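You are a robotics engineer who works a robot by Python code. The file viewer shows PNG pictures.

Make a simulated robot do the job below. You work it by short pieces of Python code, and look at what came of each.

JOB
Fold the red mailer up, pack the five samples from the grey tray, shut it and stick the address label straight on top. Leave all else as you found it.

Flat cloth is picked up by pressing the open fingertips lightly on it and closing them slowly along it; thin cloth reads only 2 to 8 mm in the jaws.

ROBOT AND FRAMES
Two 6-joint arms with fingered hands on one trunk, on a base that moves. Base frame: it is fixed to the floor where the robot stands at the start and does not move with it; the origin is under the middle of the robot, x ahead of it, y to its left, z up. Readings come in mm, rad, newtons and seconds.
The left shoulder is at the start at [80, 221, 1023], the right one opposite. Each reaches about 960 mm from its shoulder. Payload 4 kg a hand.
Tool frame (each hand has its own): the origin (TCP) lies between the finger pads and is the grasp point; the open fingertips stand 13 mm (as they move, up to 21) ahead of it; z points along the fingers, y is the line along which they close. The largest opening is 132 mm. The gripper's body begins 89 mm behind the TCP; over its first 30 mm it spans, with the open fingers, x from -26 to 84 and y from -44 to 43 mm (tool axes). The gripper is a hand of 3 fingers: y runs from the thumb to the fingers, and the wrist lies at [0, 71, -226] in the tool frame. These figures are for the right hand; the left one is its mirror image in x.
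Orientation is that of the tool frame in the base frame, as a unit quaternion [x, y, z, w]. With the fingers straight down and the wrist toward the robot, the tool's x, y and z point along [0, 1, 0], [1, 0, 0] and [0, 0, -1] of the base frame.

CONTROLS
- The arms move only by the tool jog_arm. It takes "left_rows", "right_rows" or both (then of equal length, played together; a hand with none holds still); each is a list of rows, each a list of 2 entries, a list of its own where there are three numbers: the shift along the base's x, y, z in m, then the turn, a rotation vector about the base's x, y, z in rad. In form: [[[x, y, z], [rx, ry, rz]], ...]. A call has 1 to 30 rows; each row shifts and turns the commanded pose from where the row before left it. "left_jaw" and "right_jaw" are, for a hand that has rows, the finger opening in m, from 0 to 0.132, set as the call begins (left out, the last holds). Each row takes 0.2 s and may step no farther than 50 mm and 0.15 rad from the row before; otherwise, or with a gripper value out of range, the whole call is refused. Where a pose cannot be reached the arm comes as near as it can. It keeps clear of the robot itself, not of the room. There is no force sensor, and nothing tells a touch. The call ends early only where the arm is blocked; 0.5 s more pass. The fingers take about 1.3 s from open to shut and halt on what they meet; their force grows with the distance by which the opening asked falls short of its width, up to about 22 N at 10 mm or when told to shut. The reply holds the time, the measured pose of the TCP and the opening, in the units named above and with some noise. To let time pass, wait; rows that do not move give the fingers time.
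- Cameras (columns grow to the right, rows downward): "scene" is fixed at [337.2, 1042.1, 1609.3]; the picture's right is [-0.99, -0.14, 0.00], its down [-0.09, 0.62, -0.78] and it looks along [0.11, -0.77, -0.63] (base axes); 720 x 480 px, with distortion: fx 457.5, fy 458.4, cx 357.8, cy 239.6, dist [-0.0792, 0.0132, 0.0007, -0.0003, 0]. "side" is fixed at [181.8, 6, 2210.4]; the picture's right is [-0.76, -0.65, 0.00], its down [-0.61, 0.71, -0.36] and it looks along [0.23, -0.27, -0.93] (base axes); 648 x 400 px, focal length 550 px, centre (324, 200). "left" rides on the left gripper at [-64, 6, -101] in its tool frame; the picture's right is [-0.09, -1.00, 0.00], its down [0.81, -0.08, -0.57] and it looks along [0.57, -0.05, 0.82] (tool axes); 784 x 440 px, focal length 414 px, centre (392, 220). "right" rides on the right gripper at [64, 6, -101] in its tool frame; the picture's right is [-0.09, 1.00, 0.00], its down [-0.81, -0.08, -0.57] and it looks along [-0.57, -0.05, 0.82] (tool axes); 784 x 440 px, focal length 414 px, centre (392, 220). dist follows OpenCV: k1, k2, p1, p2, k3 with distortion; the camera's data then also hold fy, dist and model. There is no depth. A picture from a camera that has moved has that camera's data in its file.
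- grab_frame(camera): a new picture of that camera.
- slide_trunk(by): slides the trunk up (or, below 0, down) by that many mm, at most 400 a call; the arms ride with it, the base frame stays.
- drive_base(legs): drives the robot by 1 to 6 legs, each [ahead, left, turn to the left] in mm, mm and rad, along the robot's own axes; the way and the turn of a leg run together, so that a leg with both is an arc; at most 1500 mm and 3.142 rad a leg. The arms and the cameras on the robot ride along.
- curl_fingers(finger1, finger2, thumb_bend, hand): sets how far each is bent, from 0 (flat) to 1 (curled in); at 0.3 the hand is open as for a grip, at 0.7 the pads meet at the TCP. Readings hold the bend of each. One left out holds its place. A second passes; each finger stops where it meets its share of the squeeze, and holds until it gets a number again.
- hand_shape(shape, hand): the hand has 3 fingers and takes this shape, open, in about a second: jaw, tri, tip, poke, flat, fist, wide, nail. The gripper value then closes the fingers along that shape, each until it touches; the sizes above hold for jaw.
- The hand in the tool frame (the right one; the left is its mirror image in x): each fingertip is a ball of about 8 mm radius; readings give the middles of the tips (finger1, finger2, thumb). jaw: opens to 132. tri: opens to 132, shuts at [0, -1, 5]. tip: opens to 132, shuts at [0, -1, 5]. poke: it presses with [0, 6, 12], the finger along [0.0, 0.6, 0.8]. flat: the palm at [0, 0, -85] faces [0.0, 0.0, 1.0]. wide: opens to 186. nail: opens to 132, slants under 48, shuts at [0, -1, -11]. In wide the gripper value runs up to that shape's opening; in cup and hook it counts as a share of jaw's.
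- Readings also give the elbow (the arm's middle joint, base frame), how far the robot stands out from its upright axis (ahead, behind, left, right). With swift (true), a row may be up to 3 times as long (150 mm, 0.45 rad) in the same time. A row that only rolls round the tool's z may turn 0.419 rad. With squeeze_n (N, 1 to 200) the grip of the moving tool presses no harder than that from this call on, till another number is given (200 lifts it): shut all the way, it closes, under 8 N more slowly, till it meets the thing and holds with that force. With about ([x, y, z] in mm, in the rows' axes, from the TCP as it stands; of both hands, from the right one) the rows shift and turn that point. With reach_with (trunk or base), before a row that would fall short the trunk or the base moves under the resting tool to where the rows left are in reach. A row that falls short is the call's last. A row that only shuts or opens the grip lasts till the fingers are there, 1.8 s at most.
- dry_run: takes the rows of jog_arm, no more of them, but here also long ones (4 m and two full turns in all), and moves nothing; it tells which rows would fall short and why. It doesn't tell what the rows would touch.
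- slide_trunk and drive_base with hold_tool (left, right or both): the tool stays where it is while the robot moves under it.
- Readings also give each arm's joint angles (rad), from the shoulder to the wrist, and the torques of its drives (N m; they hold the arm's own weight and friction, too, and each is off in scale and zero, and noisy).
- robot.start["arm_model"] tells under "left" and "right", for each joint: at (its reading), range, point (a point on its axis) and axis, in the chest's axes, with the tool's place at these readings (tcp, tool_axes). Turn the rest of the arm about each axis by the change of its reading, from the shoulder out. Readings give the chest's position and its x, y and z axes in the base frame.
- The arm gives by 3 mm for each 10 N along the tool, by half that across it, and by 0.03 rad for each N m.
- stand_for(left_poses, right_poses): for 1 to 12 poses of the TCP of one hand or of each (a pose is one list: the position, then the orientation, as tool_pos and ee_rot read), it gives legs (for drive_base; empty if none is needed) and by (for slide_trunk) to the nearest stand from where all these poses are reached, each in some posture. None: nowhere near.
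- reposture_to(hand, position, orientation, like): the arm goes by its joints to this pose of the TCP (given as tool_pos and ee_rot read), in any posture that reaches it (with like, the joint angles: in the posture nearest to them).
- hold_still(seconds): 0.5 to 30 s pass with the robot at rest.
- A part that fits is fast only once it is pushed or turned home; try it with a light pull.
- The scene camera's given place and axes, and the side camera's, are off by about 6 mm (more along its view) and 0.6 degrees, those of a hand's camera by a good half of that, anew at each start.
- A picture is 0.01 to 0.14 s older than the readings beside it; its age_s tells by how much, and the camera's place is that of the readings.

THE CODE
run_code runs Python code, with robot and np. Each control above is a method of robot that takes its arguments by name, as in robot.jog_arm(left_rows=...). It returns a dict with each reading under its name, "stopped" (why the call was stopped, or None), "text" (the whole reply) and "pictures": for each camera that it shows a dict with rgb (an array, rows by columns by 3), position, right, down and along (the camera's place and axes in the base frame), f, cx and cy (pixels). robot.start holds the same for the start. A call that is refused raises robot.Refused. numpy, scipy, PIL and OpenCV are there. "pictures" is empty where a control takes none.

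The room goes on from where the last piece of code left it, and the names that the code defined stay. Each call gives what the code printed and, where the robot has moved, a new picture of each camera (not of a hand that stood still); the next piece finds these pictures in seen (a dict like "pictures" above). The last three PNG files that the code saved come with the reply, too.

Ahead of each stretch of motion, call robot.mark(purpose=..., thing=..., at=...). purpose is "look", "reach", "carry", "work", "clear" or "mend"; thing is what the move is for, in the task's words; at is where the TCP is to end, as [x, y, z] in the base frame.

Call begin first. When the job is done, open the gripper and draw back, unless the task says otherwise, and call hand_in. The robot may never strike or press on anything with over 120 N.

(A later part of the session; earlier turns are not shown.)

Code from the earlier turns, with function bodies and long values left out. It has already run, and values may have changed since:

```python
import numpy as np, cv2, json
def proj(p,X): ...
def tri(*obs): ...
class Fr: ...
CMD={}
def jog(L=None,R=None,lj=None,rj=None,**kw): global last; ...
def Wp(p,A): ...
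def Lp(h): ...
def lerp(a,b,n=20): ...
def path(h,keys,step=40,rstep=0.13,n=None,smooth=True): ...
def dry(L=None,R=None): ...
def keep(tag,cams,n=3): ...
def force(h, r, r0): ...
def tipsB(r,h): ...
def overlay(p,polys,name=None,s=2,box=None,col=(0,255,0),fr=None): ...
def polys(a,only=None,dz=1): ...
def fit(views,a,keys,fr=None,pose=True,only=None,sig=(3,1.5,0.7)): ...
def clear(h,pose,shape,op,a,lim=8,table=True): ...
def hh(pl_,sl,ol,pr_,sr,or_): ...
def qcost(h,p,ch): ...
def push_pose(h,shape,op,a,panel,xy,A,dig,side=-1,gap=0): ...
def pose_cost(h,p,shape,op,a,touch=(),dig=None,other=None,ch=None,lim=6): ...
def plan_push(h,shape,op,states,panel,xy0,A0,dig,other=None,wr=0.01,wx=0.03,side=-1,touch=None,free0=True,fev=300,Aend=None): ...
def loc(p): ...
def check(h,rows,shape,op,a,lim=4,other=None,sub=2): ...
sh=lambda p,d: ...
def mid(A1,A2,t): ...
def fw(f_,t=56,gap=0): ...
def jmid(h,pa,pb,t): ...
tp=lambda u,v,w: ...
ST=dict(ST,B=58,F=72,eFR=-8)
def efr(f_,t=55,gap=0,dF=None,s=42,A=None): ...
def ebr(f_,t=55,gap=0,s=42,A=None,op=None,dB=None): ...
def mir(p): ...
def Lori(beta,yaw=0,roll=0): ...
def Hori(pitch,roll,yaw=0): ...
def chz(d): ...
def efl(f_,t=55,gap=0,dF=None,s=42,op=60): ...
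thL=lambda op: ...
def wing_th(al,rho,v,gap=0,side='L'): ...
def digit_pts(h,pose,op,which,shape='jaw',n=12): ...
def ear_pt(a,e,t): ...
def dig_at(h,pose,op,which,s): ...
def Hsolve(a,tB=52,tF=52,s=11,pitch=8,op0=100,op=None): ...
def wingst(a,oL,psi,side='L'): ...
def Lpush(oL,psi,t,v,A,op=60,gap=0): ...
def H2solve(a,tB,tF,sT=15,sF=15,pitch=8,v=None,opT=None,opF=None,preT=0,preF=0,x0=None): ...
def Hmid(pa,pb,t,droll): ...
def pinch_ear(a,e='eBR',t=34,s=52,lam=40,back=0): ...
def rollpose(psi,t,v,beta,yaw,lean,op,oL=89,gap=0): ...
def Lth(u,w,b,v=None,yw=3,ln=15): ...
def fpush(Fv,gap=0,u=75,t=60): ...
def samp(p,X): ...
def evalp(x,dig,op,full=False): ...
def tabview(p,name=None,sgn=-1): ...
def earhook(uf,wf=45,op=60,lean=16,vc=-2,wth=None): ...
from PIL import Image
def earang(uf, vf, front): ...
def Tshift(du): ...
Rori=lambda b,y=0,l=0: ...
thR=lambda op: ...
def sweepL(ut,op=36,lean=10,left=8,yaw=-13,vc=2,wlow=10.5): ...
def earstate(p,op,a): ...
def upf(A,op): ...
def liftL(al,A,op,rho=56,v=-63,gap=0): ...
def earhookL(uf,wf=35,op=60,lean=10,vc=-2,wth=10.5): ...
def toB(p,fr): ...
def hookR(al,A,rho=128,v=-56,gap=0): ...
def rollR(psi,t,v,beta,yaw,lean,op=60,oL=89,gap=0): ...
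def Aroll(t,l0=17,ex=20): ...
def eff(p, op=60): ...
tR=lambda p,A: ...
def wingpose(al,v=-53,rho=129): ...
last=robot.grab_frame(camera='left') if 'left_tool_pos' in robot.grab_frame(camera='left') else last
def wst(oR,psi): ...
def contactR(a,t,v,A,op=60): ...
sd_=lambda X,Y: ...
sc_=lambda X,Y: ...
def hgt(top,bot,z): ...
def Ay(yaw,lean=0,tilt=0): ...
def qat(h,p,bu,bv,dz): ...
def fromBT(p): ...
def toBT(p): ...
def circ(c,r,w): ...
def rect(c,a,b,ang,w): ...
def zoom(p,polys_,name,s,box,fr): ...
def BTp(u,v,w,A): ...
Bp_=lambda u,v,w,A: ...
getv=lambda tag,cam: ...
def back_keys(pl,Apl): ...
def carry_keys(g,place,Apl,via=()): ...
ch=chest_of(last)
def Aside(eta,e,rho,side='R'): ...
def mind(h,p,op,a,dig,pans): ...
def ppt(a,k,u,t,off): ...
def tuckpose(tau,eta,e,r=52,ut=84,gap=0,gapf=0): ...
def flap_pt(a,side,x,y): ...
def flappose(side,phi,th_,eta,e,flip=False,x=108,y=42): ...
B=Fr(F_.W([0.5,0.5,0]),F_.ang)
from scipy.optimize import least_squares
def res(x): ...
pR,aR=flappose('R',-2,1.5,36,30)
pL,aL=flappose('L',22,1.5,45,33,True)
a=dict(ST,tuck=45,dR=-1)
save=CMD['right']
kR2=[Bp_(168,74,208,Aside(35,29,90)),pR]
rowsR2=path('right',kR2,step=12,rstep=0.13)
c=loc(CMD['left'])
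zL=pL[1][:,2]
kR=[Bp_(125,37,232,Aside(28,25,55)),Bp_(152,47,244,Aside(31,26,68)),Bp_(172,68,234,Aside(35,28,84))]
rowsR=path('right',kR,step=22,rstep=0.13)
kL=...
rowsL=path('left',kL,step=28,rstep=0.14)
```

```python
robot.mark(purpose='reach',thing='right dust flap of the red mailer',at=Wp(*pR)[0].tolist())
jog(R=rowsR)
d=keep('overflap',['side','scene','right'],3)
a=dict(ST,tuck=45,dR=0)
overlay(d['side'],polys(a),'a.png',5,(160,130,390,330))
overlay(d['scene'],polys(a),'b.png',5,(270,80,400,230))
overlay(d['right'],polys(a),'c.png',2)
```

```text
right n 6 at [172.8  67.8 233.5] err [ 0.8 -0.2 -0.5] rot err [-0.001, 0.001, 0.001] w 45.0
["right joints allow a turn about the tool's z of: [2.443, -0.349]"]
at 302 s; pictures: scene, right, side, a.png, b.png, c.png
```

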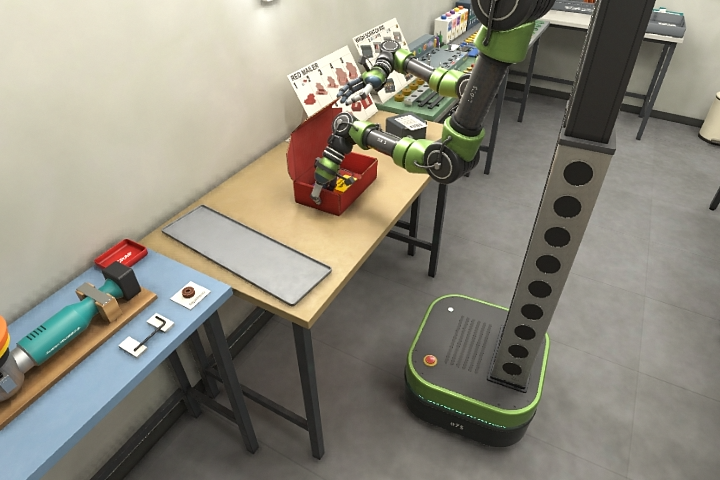

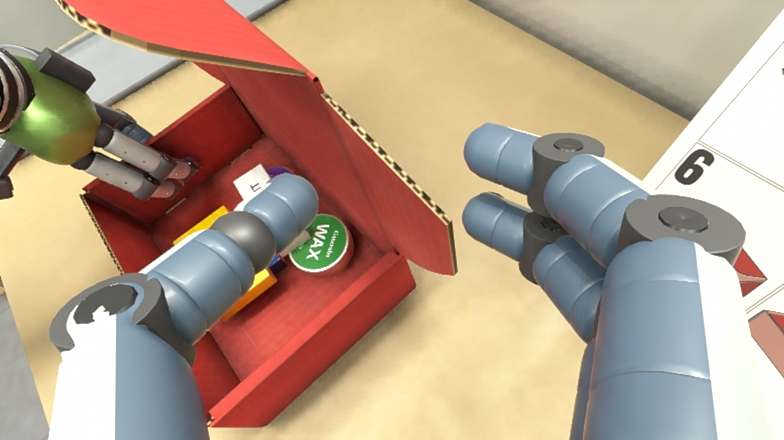

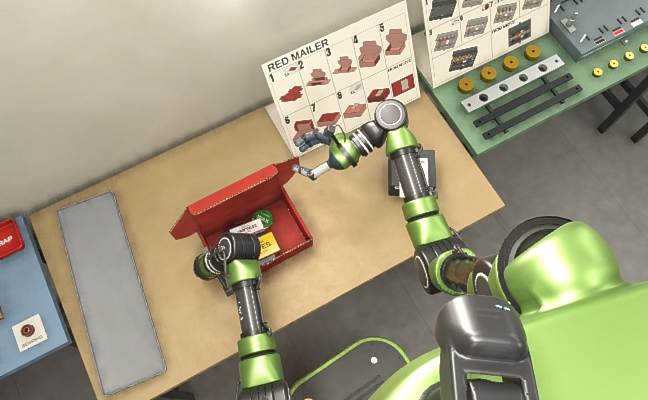

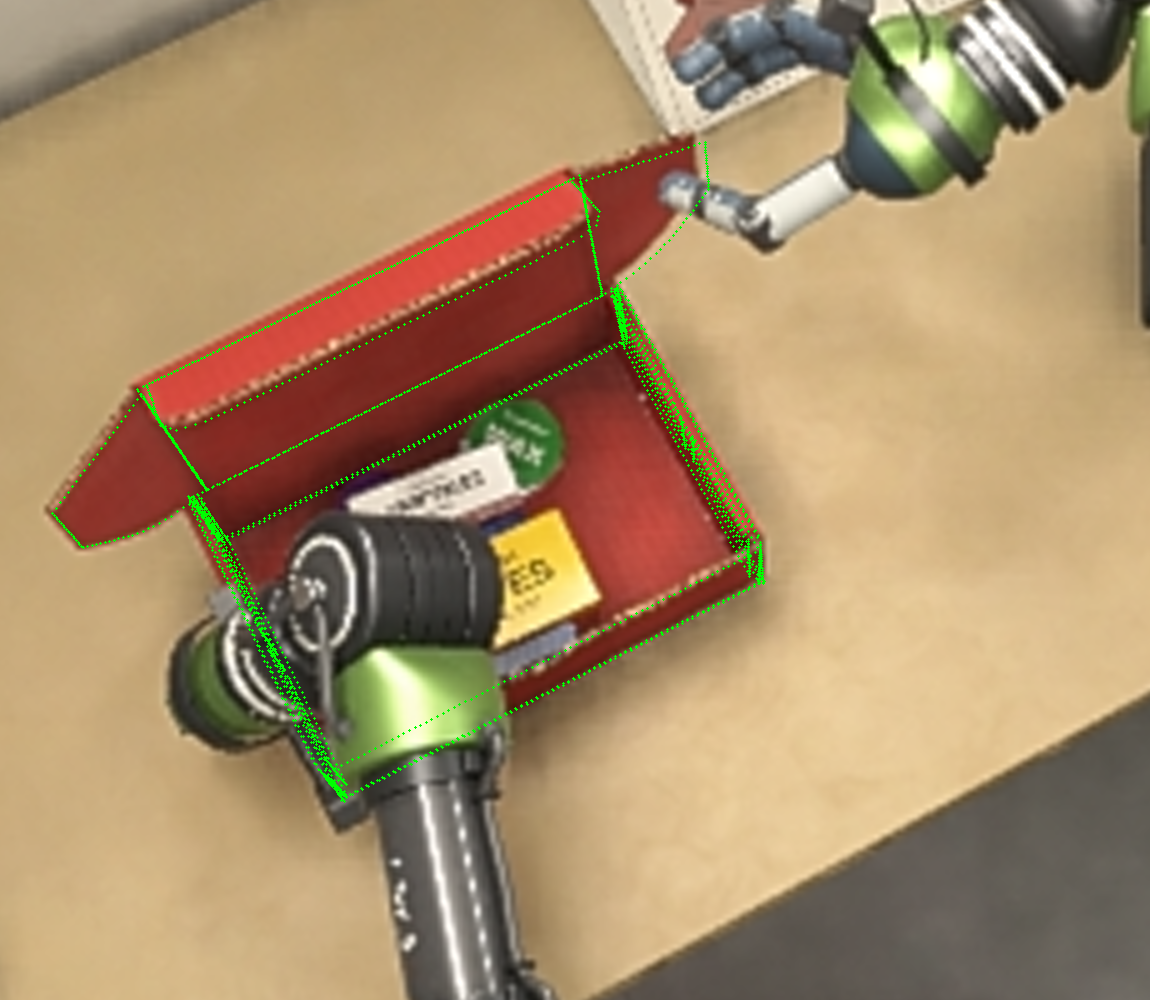

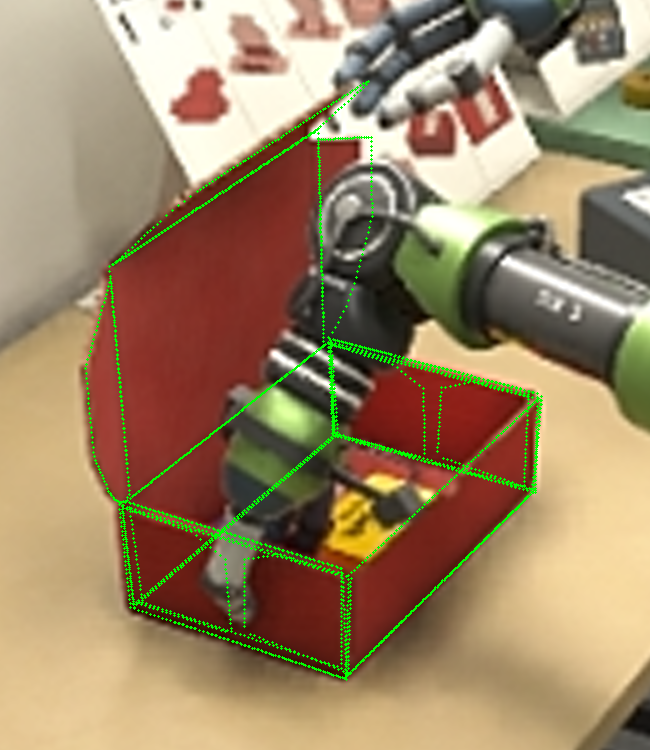

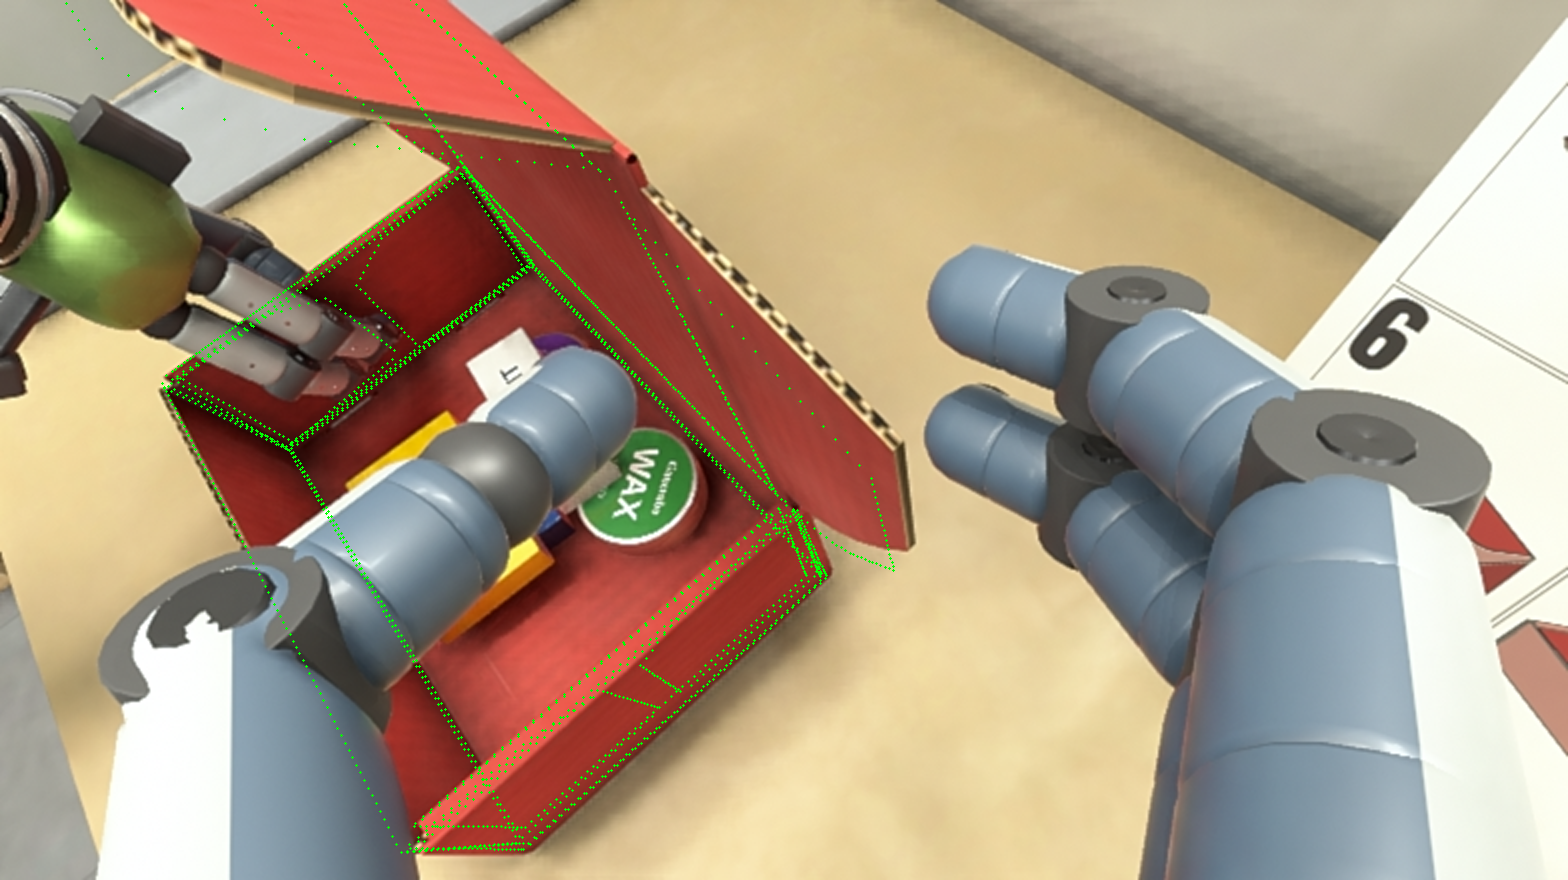

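```python
def T3(obs):
    return B.L(tri([(p,np.array(px,float)) for p,px in obs])) if False else None
sd=lambda x,y:(160+(x+0.5)/5-0.5,130+(y+0.5)/5-0.5); sc=lambda x,y:(270+(x+0.5)/5-0.5,80+(y+0.5)/5-0.5); hc=lambda x,y:((x+0.5)/2-0.5,(y+0.5)/2-0.5)
def tri3(obs):
    f=lambda X:np.concatenate([(proj(p,B.W(np.array([X])))[0]-px)*(1 if p['cam'] in('side','scene') else 0.5) for p,px in obs])
    r=least_squares(f,[0,0,100.]); return r.x.round(1),r.fun.round(1)
dp=dict((c,getv('tuck97',c)) for c in ('right',))
print('flap top outer',tri3([(d['right'],hc(899,447)),(d['side'],sd(694,134)),(d['scene'],sc(360,140))]), flap_pt(a,'R',125.6,65.5).round(1))
print('flap low outer',tri3([(d['right'],hc(911,548)),(d['side'],sd(698,180))]), flap_pt(a,'R',68.4,65.5).round(1))
print('lid top right',tri3([(d['right'],hc(632,159)),(d['side'],sd(571,170)),(d['scene'],sc(309,133))]), ppt(a,'lid',113,155.5,0).round(1))
print('lid top left',tri3([(d['side'],sd(134,386)),(d['scene'],sc(109,266))]), ppt(a,'lid',-113,155.5,0).round(1))
```

```text
flap top outer (array([176.5,  85.2, 198.4]), array([-0.1,  0.2, -0.1, -0.4, -0.3, -0. ])) [178.5  77.7 201.6]
flap low outer (array([176.7,  85.1, 141.8]), array([ 0. , -0.1,  0.1,  0.1])) [178.5  78.7 144.4]
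lid top right (array([110.5,  82.4, 229.6]), array([-0.1,  0.3, -0.4, -0.3, -0.3, -0.5])) [113.   77.1 231.5]
lid top left (array([-113.2,   77.2,  232. ]), array([ 0.2,  0.2, -0.4, -0.1])) [-113.    77.1  231.5]
at 302 s; pictures: none, as the robot has not moved
```

```python
print('FR top',tri3([(d['right'],hc(414,838)),(d['side'],sd(762,540)),(d['scene'],sc(540,396))]))
print('FR bot',tri3([(d['right'],hc(530,851)),(d['side'],sd(763,582)),(d['scene'],sc(535,492))]))
print('BR bot',tri3([(d['right'],hc(831,573)),(d['scene'],sc(336,436))]))
print('FL top',tri3([(d['right'],hc(161,383)),(d['scene'],sc(346,574))]))
print('BL top',tri3([(d['right'],hc(458,168)),(d['side'],sd(188,499)),(d['scene'],sc(119,506))]))
F_,a_=fit([d['side'],d['scene']],dict(ST,tuck=43,lid=0.5,dR=-1),['lid','dL','dR','tuck'],sig=(1.2,0.7))
overlay(d['right'],polys(a_),'c.png',2,fr=F_); overlay(d['side'],polys(a_),'a.png',5,(160,130,390,330),fr=F_)
```

```text
FR top (array([121.3, -78.7,  75.4]), array([ 0.1,  0.8, -1.2,  0.3, -1.2, -0.2]))
FR bot (array([124.6, -78.6,  -1.4]), array([-0.2, -0.1,  0.4, -0.2, -0.1,  0.3]))
BR bot (array([123.4,  81.9,  -0. ]), array([-0.1,  0.4, -0.8, -0.2]))
FL top (array([-121.2,  -83.2,   76.2]), array([ 0.1, -0.2,  0.4,  0.1]))
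BL top (array([-123.2,   77.9,   76. ]), array([ 0.3, -0.4,  0.1,  0.3,  0.4,  0.1]))
fit [-2.2 -0.6] yaw 0.24 {'lid': np.float64(0.7), 'dL': np.float64(22.9), 'dR': np.float64(-4.5), 'tuck': np.float64(41.5)} -167.8
at 302 s; pictures: c.png, a.png
```

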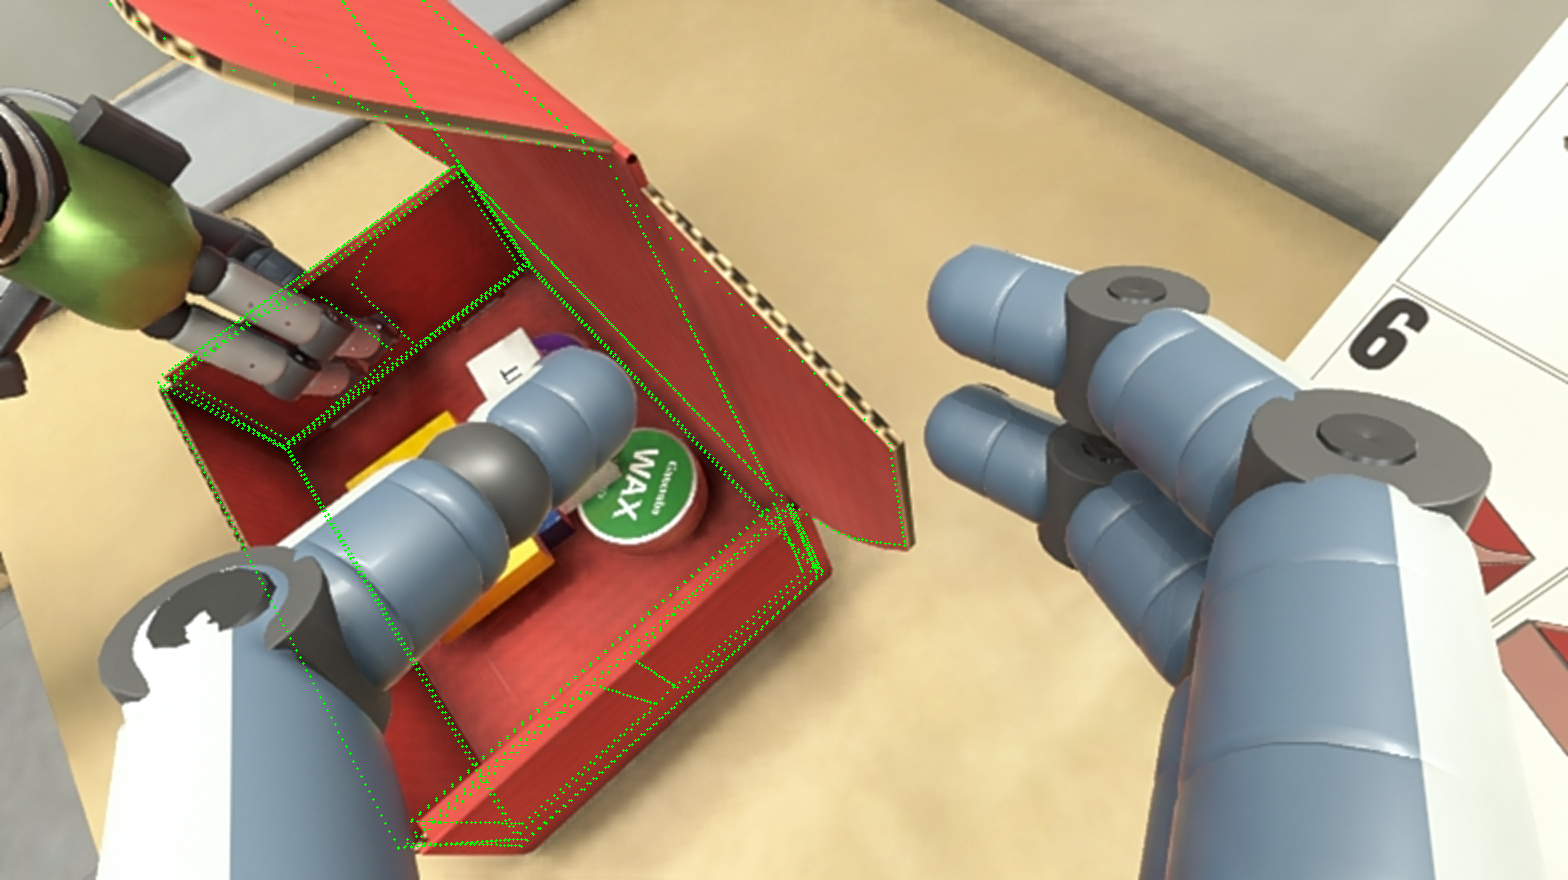

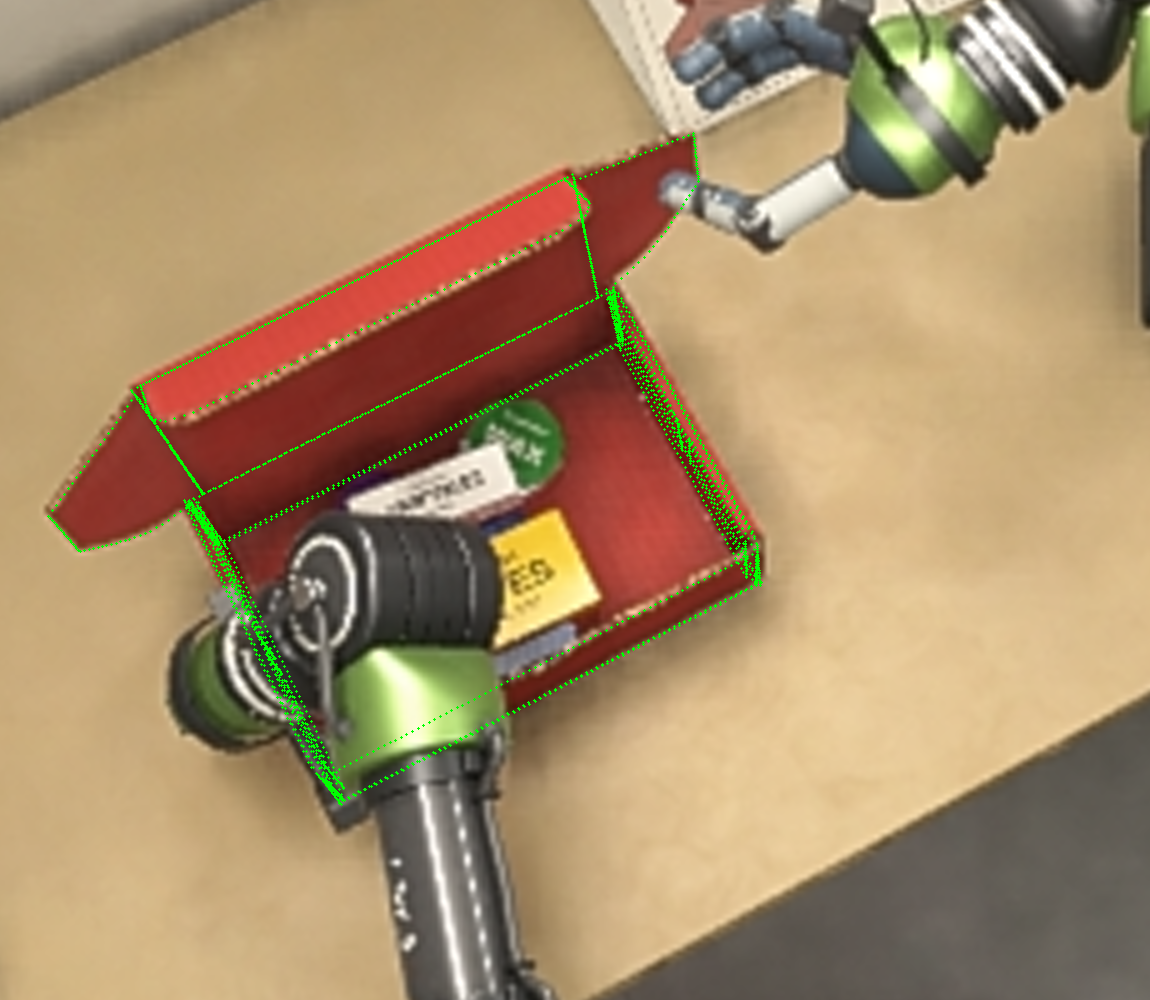

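```python
B=Fr(B.W([-0.5,0.5,0]),B.ang+np.radians(0.9))
ST.update(lid=0.7,tuck=42,dR=-2.5,dL=22)
a=dict(ST)
pR,aR=flappose('R',-2.5,0.7,37,30); pL,aL=flappose('L',22,0.7,45,33,True)
c=loc(CMD['left'])
kL=[sh(c,-c[1][:,2]*42),(np.array([-150,-22,135.]),mid(c[1],pL[1],0.3)),(np.array([-183,8,190.]),mid(c[1],pL[1],0.8)),sh(pL,-pL[1][:,2]*30),pL]
rowsL=[CMD['left']]+path('left',kL,step=28,rstep=0.14)
rowsR=[CMD['right']]+path('right',[Bp_(167,73,208,Aside(36,29,90)),pR],n=len(rowsL)-1)
check('left',rowsL,'jaw',36,a,8); check('right',rowsR,'jaw',36,a,8)
if dry(rowsL,rowsR):
    robot.mark(purpose='reach',thing='dust flaps of the red mailer',at=rowsL[-1][0].tolist())
    jog(rowsL,rowsR,lj=36,rj=36)
    d=keep('flaps0',['side','scene','left','right'],3)
    Image.fromarray(np.vstack([overlay(d['left'],polys(a),None,1),overlay(d['right'],polys(a),None,1)])).save('c.png')
    overlay(d['side'],polys(a),'a.png',5,(160,130,390,330))
    rL1=rR1=last
```

```text
0 [-120.  -10.   37.] [-20   8  81 -42 -87 -68]    {}
1 [-119.  -18.   62.] [-20   7  87 -42 -90 -71]    {}
2 [-122.  -22.   87.] [-20   4  94 -42 -91 -75]    {}
3 [-134.  -23.  110.] [-17   0 102 -40 -85 -79]    {}
4 [-148.  -22.  131.] [-13  -3 108 -36 -78 -85]    {}
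5 [-157.  -19.  148.] [ -9  -6 112 -30 -70 -90]    {}
6 [-167.  -12.  164.] [ -4  -7 114 -23 -62 -97]    {}
7 [-176.   -4.  178.] [   2   -8  115  -13  -55 -106]    {}
8 [-182.    6.  189.] [   6   -8  113   -1  -49 -116]    {}
9 [-181.   26.  199.] [   9   -5  110   11  -44 -126]    {}
10 [-169.   47.  201.] [   9   -3  105   19  -40 -134]    {}
11 [-154.   61.  186.] [   7   -1  101   17  -36 -131]    {}
0 [174.  65. 234.] [  17   14   86   75 -111   28]    {}
1 [173.  66. 230.] [  17   15   85   74 -111   26]    {}
2 [172.  67. 226.] [  17   15   85   73 -111   25]    {'f2T/dR-': 7}
3 [171.  69. 222.] [  16   15   84   72 -111   24]    {'f2T/dR-': 4}
4 [170.  70. 218.] [  16   15   83   71 -111   22]    {'f2T/dR-': 3}
5 [169.  71. 213.] [  16   15   83   71 -111   21]    {'f2d/dR-': 7, 'f2T/dR-': 2}
6 [167.  73. 209.] [  16   16   82   70 -111   20]    {'f2d/dR-': 7, 'f2T/dR-': 3}
7 [166.  74. 204.] [  15   16   81   69 -110   19]    {'f2d/dR-': 7, 'f2T/dR-': 3}
8 [164.  75. 200.] [  15   16   80   69 -109   19]    {'f2d/dR-': 7, 'f2T/dR-': 4}
9 [162.  77. 195.] [  15   16   80   68 -109   18]    {'f2d/dR-': 7, 'f2T/dR-': 5}
10 [160.  78. 191.] [  14   16   79   68 -108   18]    {'f2d/dR-': 7, 'f2T/dR-': 6}
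11 [158.  79. 186.] [  14   16   78   68 -107   18]    {'f2d/dR-': 7, 'f2T/dR-': 7}
dry: every row is in reach
left n 12 at [-154.3   60.   188.1] err [-0.  -1.4  2. ] rot err [-0.001, -0.006, 0.001] w 36.3
right n 12 at [157.5  79.  185.5] err [-0.2 -0.3 -0.5] rot err [0.001, 0.007, 0.001] w 36.1
["left joints allow a turn about the tool's z of: [0.349, -5.76]", "right joints allow a turn about the tool's z of: [2.443, -3.316]"]
at 307 s; pictures: scene, right, left, side, c.png, a.png
```

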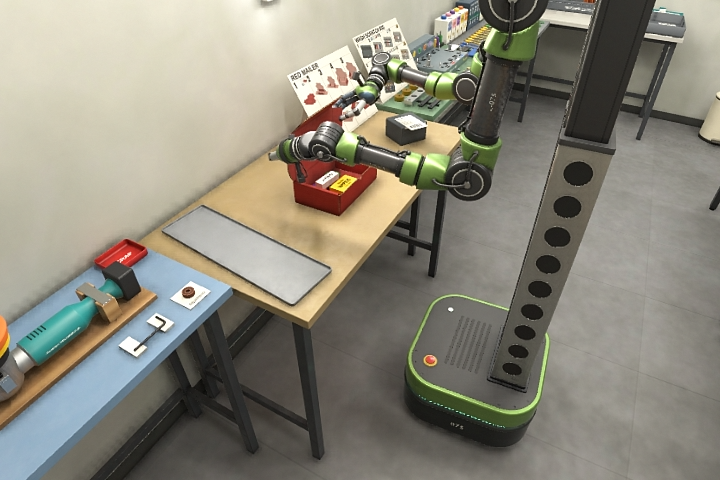

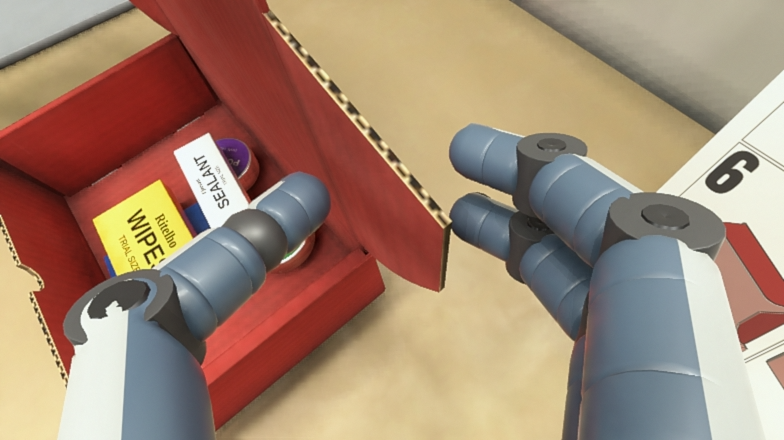

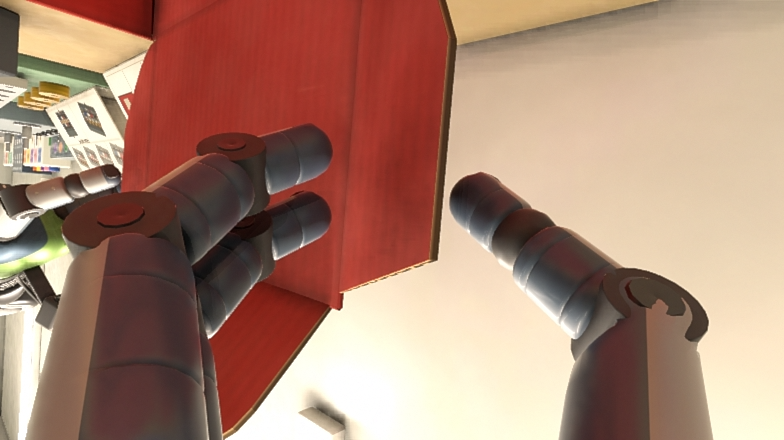

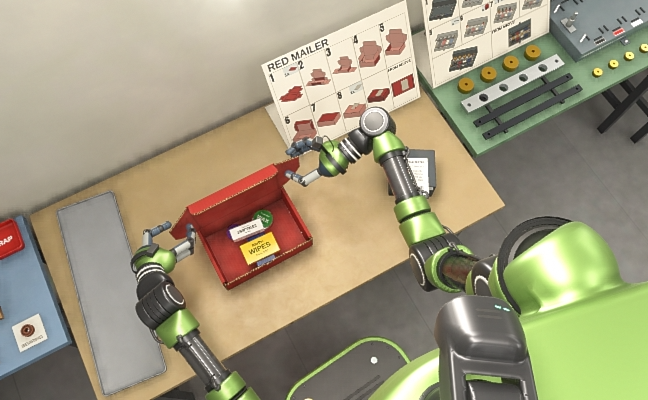

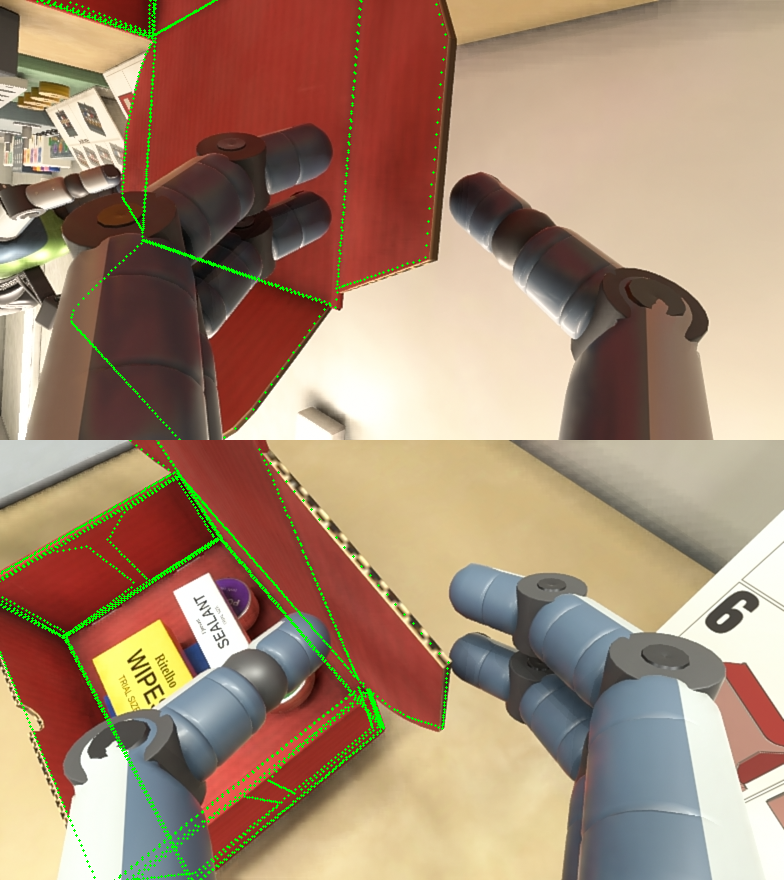

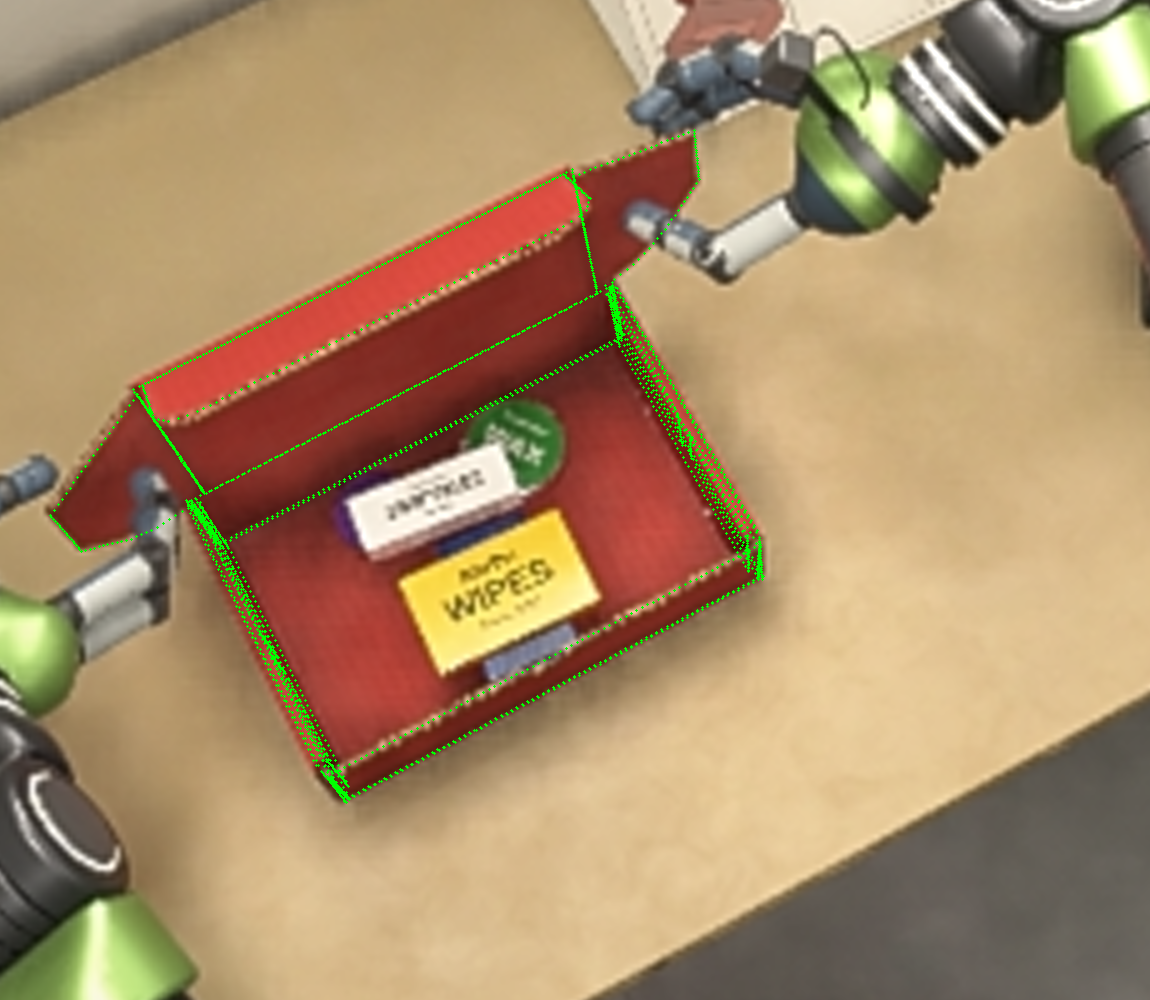

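```python
robot.mark(purpose='work',thing='dust flaps of the red mailer',at=CMD['right'][0].tolist())
jog([CMD['left']],[CMD['right']],lj=0,rj=0,squeeze_n=200)
print(tipsB(last,'left'),tipsB(last,'right'))
d=keep('flaps1',['side','scene','left','right'],3)
Image.fromarray(np.vstack([overlay(d['left'],polys(a),None,1),overlay(d['right'],polys(a),None,1)])).save('c.png')
overlay(d['side'],polys(a),'a.png',5,(160,130,390,330))
print(force('left',last,rL1),force('right',last,rR1))
```

```text
left n 1 at [-153.5   59.8  187.3] err [ 0.8 -1.5  1.2] rot err [-0.001, -0.007, -0.001] w 0.4
right n 1 at [156.7  79.7 185.8] err [-1.   0.5 -0.2] rot err [0.002, 0.006, 0.002] w 4.2
["left joints allow a turn about the tool's z of: [0.349, -5.76]", "right joints allow a turn about the tool's z of: [2.443, -3.316]"]
[[-151.7   54.1  174.9]
 [-138.8   62.4  194. ]
 [-158.9   67.3  185.6]] [[151.9  90.1 194.3]
 [164.5  86.8 172.2]
 [148.5  73.7 184.3]]
[-2.4  2.2 -1.3] [ 1.5  0.4 -0.1]
at 309 s; pictures: scene, right, left, side, c.png, a.png
```

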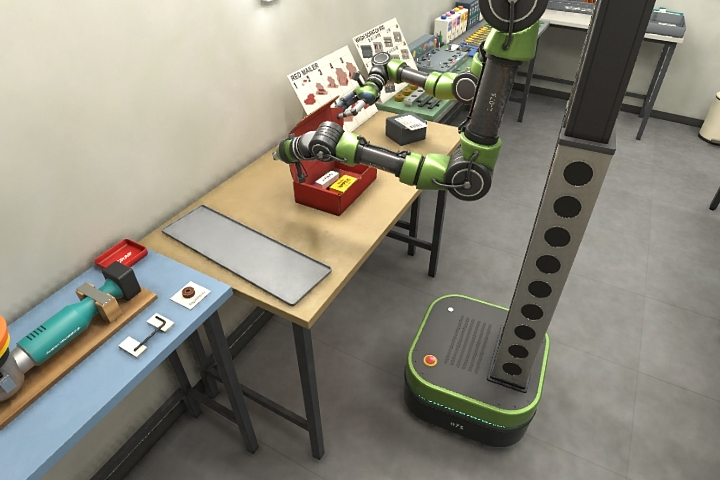

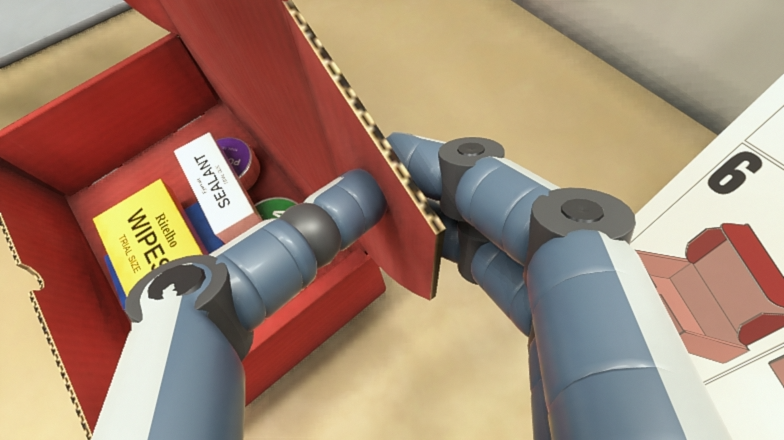

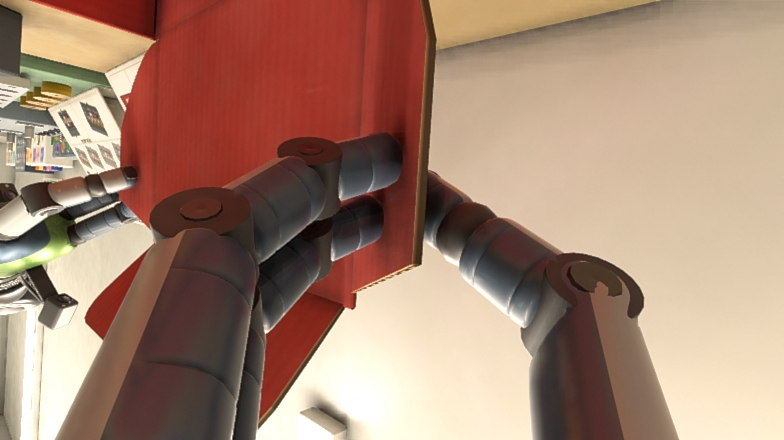

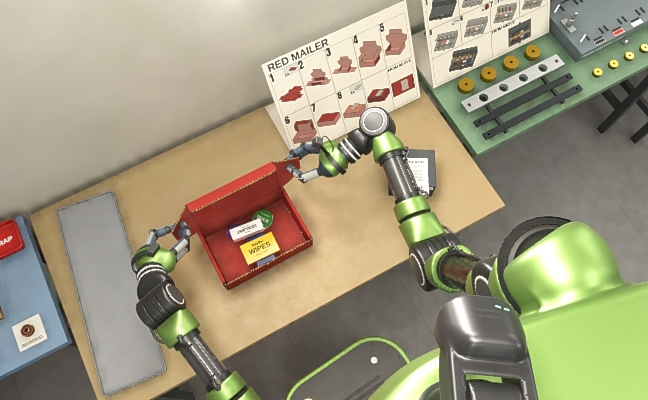

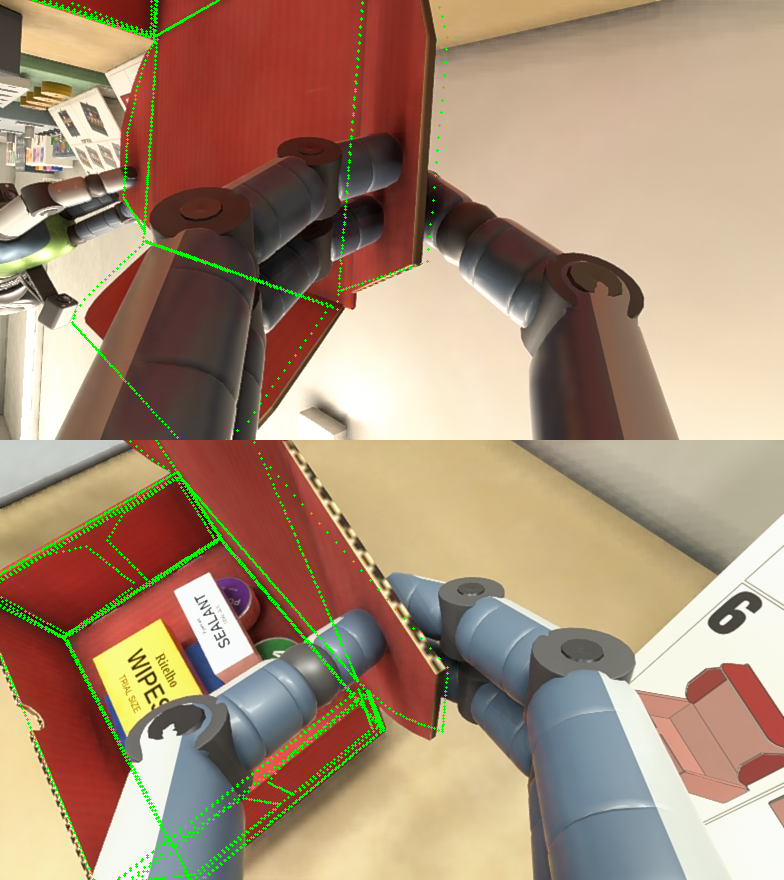

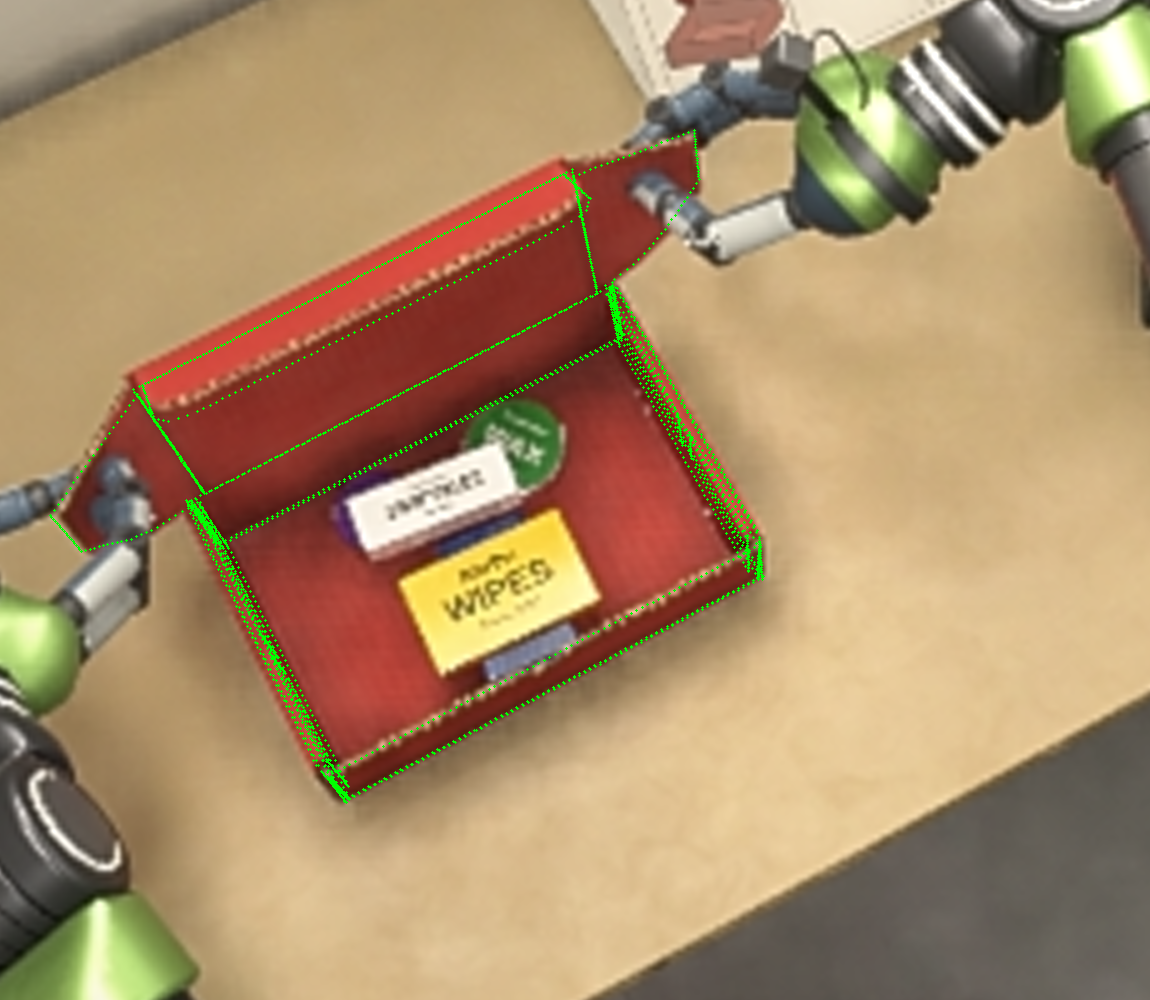

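```python
def fp(side,phi,th_,eta,e,**k): return flappose(side,phi,th_,eta,e,side=='L',**k)[0]
KR=[(8,-0.5,44,30),(22,0,53,30),(38,0,61,29.5),(55,0,67,28.5)]
KL=[(27,-0.5,46,33),(32,0,49,32.5),(42,0,56,31),(55,0,64,29)]
rowsR=[Wp(*fp('R',*k)) for k in KR]; rowsL=[Wp(*fp('L',*k)) for k in KL]
def sub(h,rows,n=2):
    out=[]; prev=CMD[h]
    for p in rows: out+=lerp(prev,p,n)[1:]; prev=p
    return out
print(len(lerp(CMD['left'],rowsL[0],2)))
rowsR=path('right',[fp('R',*k) for k in KR],n=6); rowsL=path('left',[fp('L',*k) for k in KL],n=6)
for l,r in zip(rowsL,rowsR): print(loc(l)[0].round(),loc(r)[0].round())
if dry(rowsL,rowsR):
    robot.mark(purpose='work',thing='dust flaps of the red mailer',at=rowsR[-1][0].tolist())
    jog(rowsL,rowsR,lj=0,rj=0)
    a=dict(ST,lid=0,dR=55,dL=55)
    print(tipsB(last,'left'),tipsB(last,'right'))
    d=keep('flaps2',['side','scene','left','right'],3)
    Image.fromarray(np.vstack([overlay(d['left'],polys(a),None,1),overlay(d['right'],polys(a),None,1)])).save('c.png')
    overlay(d['side'],polys(a),'a.png',5,(160,130,390,330))
    print(force('left',last,rL1),force('right',last,rR1))
```

```text
3
[-151.   57.  186.] [157.  75. 186.]
[-150.   54.  186.] [156.  70. 186.]
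[-147.   51.  186.] [154.  63. 186.]
[-145.   48.  186.] [151.  57. 186.]
[-142.   46.  186.] [146.  50. 186.]
[-139.   43.  186.] [138.  43. 186.]
dry: every row is in reach
left n 6 at [-139.4   42.   187.4] err [-0.8 -1.2  1.2] rot err [0.0, 0.006, 0.004] w 0.0
right n 6 at [140.2  44.2 186. ] err [ 1.8  1.  -0.2] rot err [-0.005, -0.006, -0.005] w 2.8
["left joints allow a turn about the tool's z of: [0.524, -5.411]", "right joints allow a turn about the tool's z of: [1.745, -4.014]"]
[[-135.5   38.   174.8]
 [-128.2   49.2  195.3]
 [-146.9   47.4  185.9]] [[141.4  55.4 194.7]
 [150.5  46.5 172.4]
 [132.2  43.3 186.5]]
[ 1.2 -4.7  2.8] [ 1.7 -7.1  4. ]
at 311 s; pictures: scene, right, left, side, c.png, a.png
```

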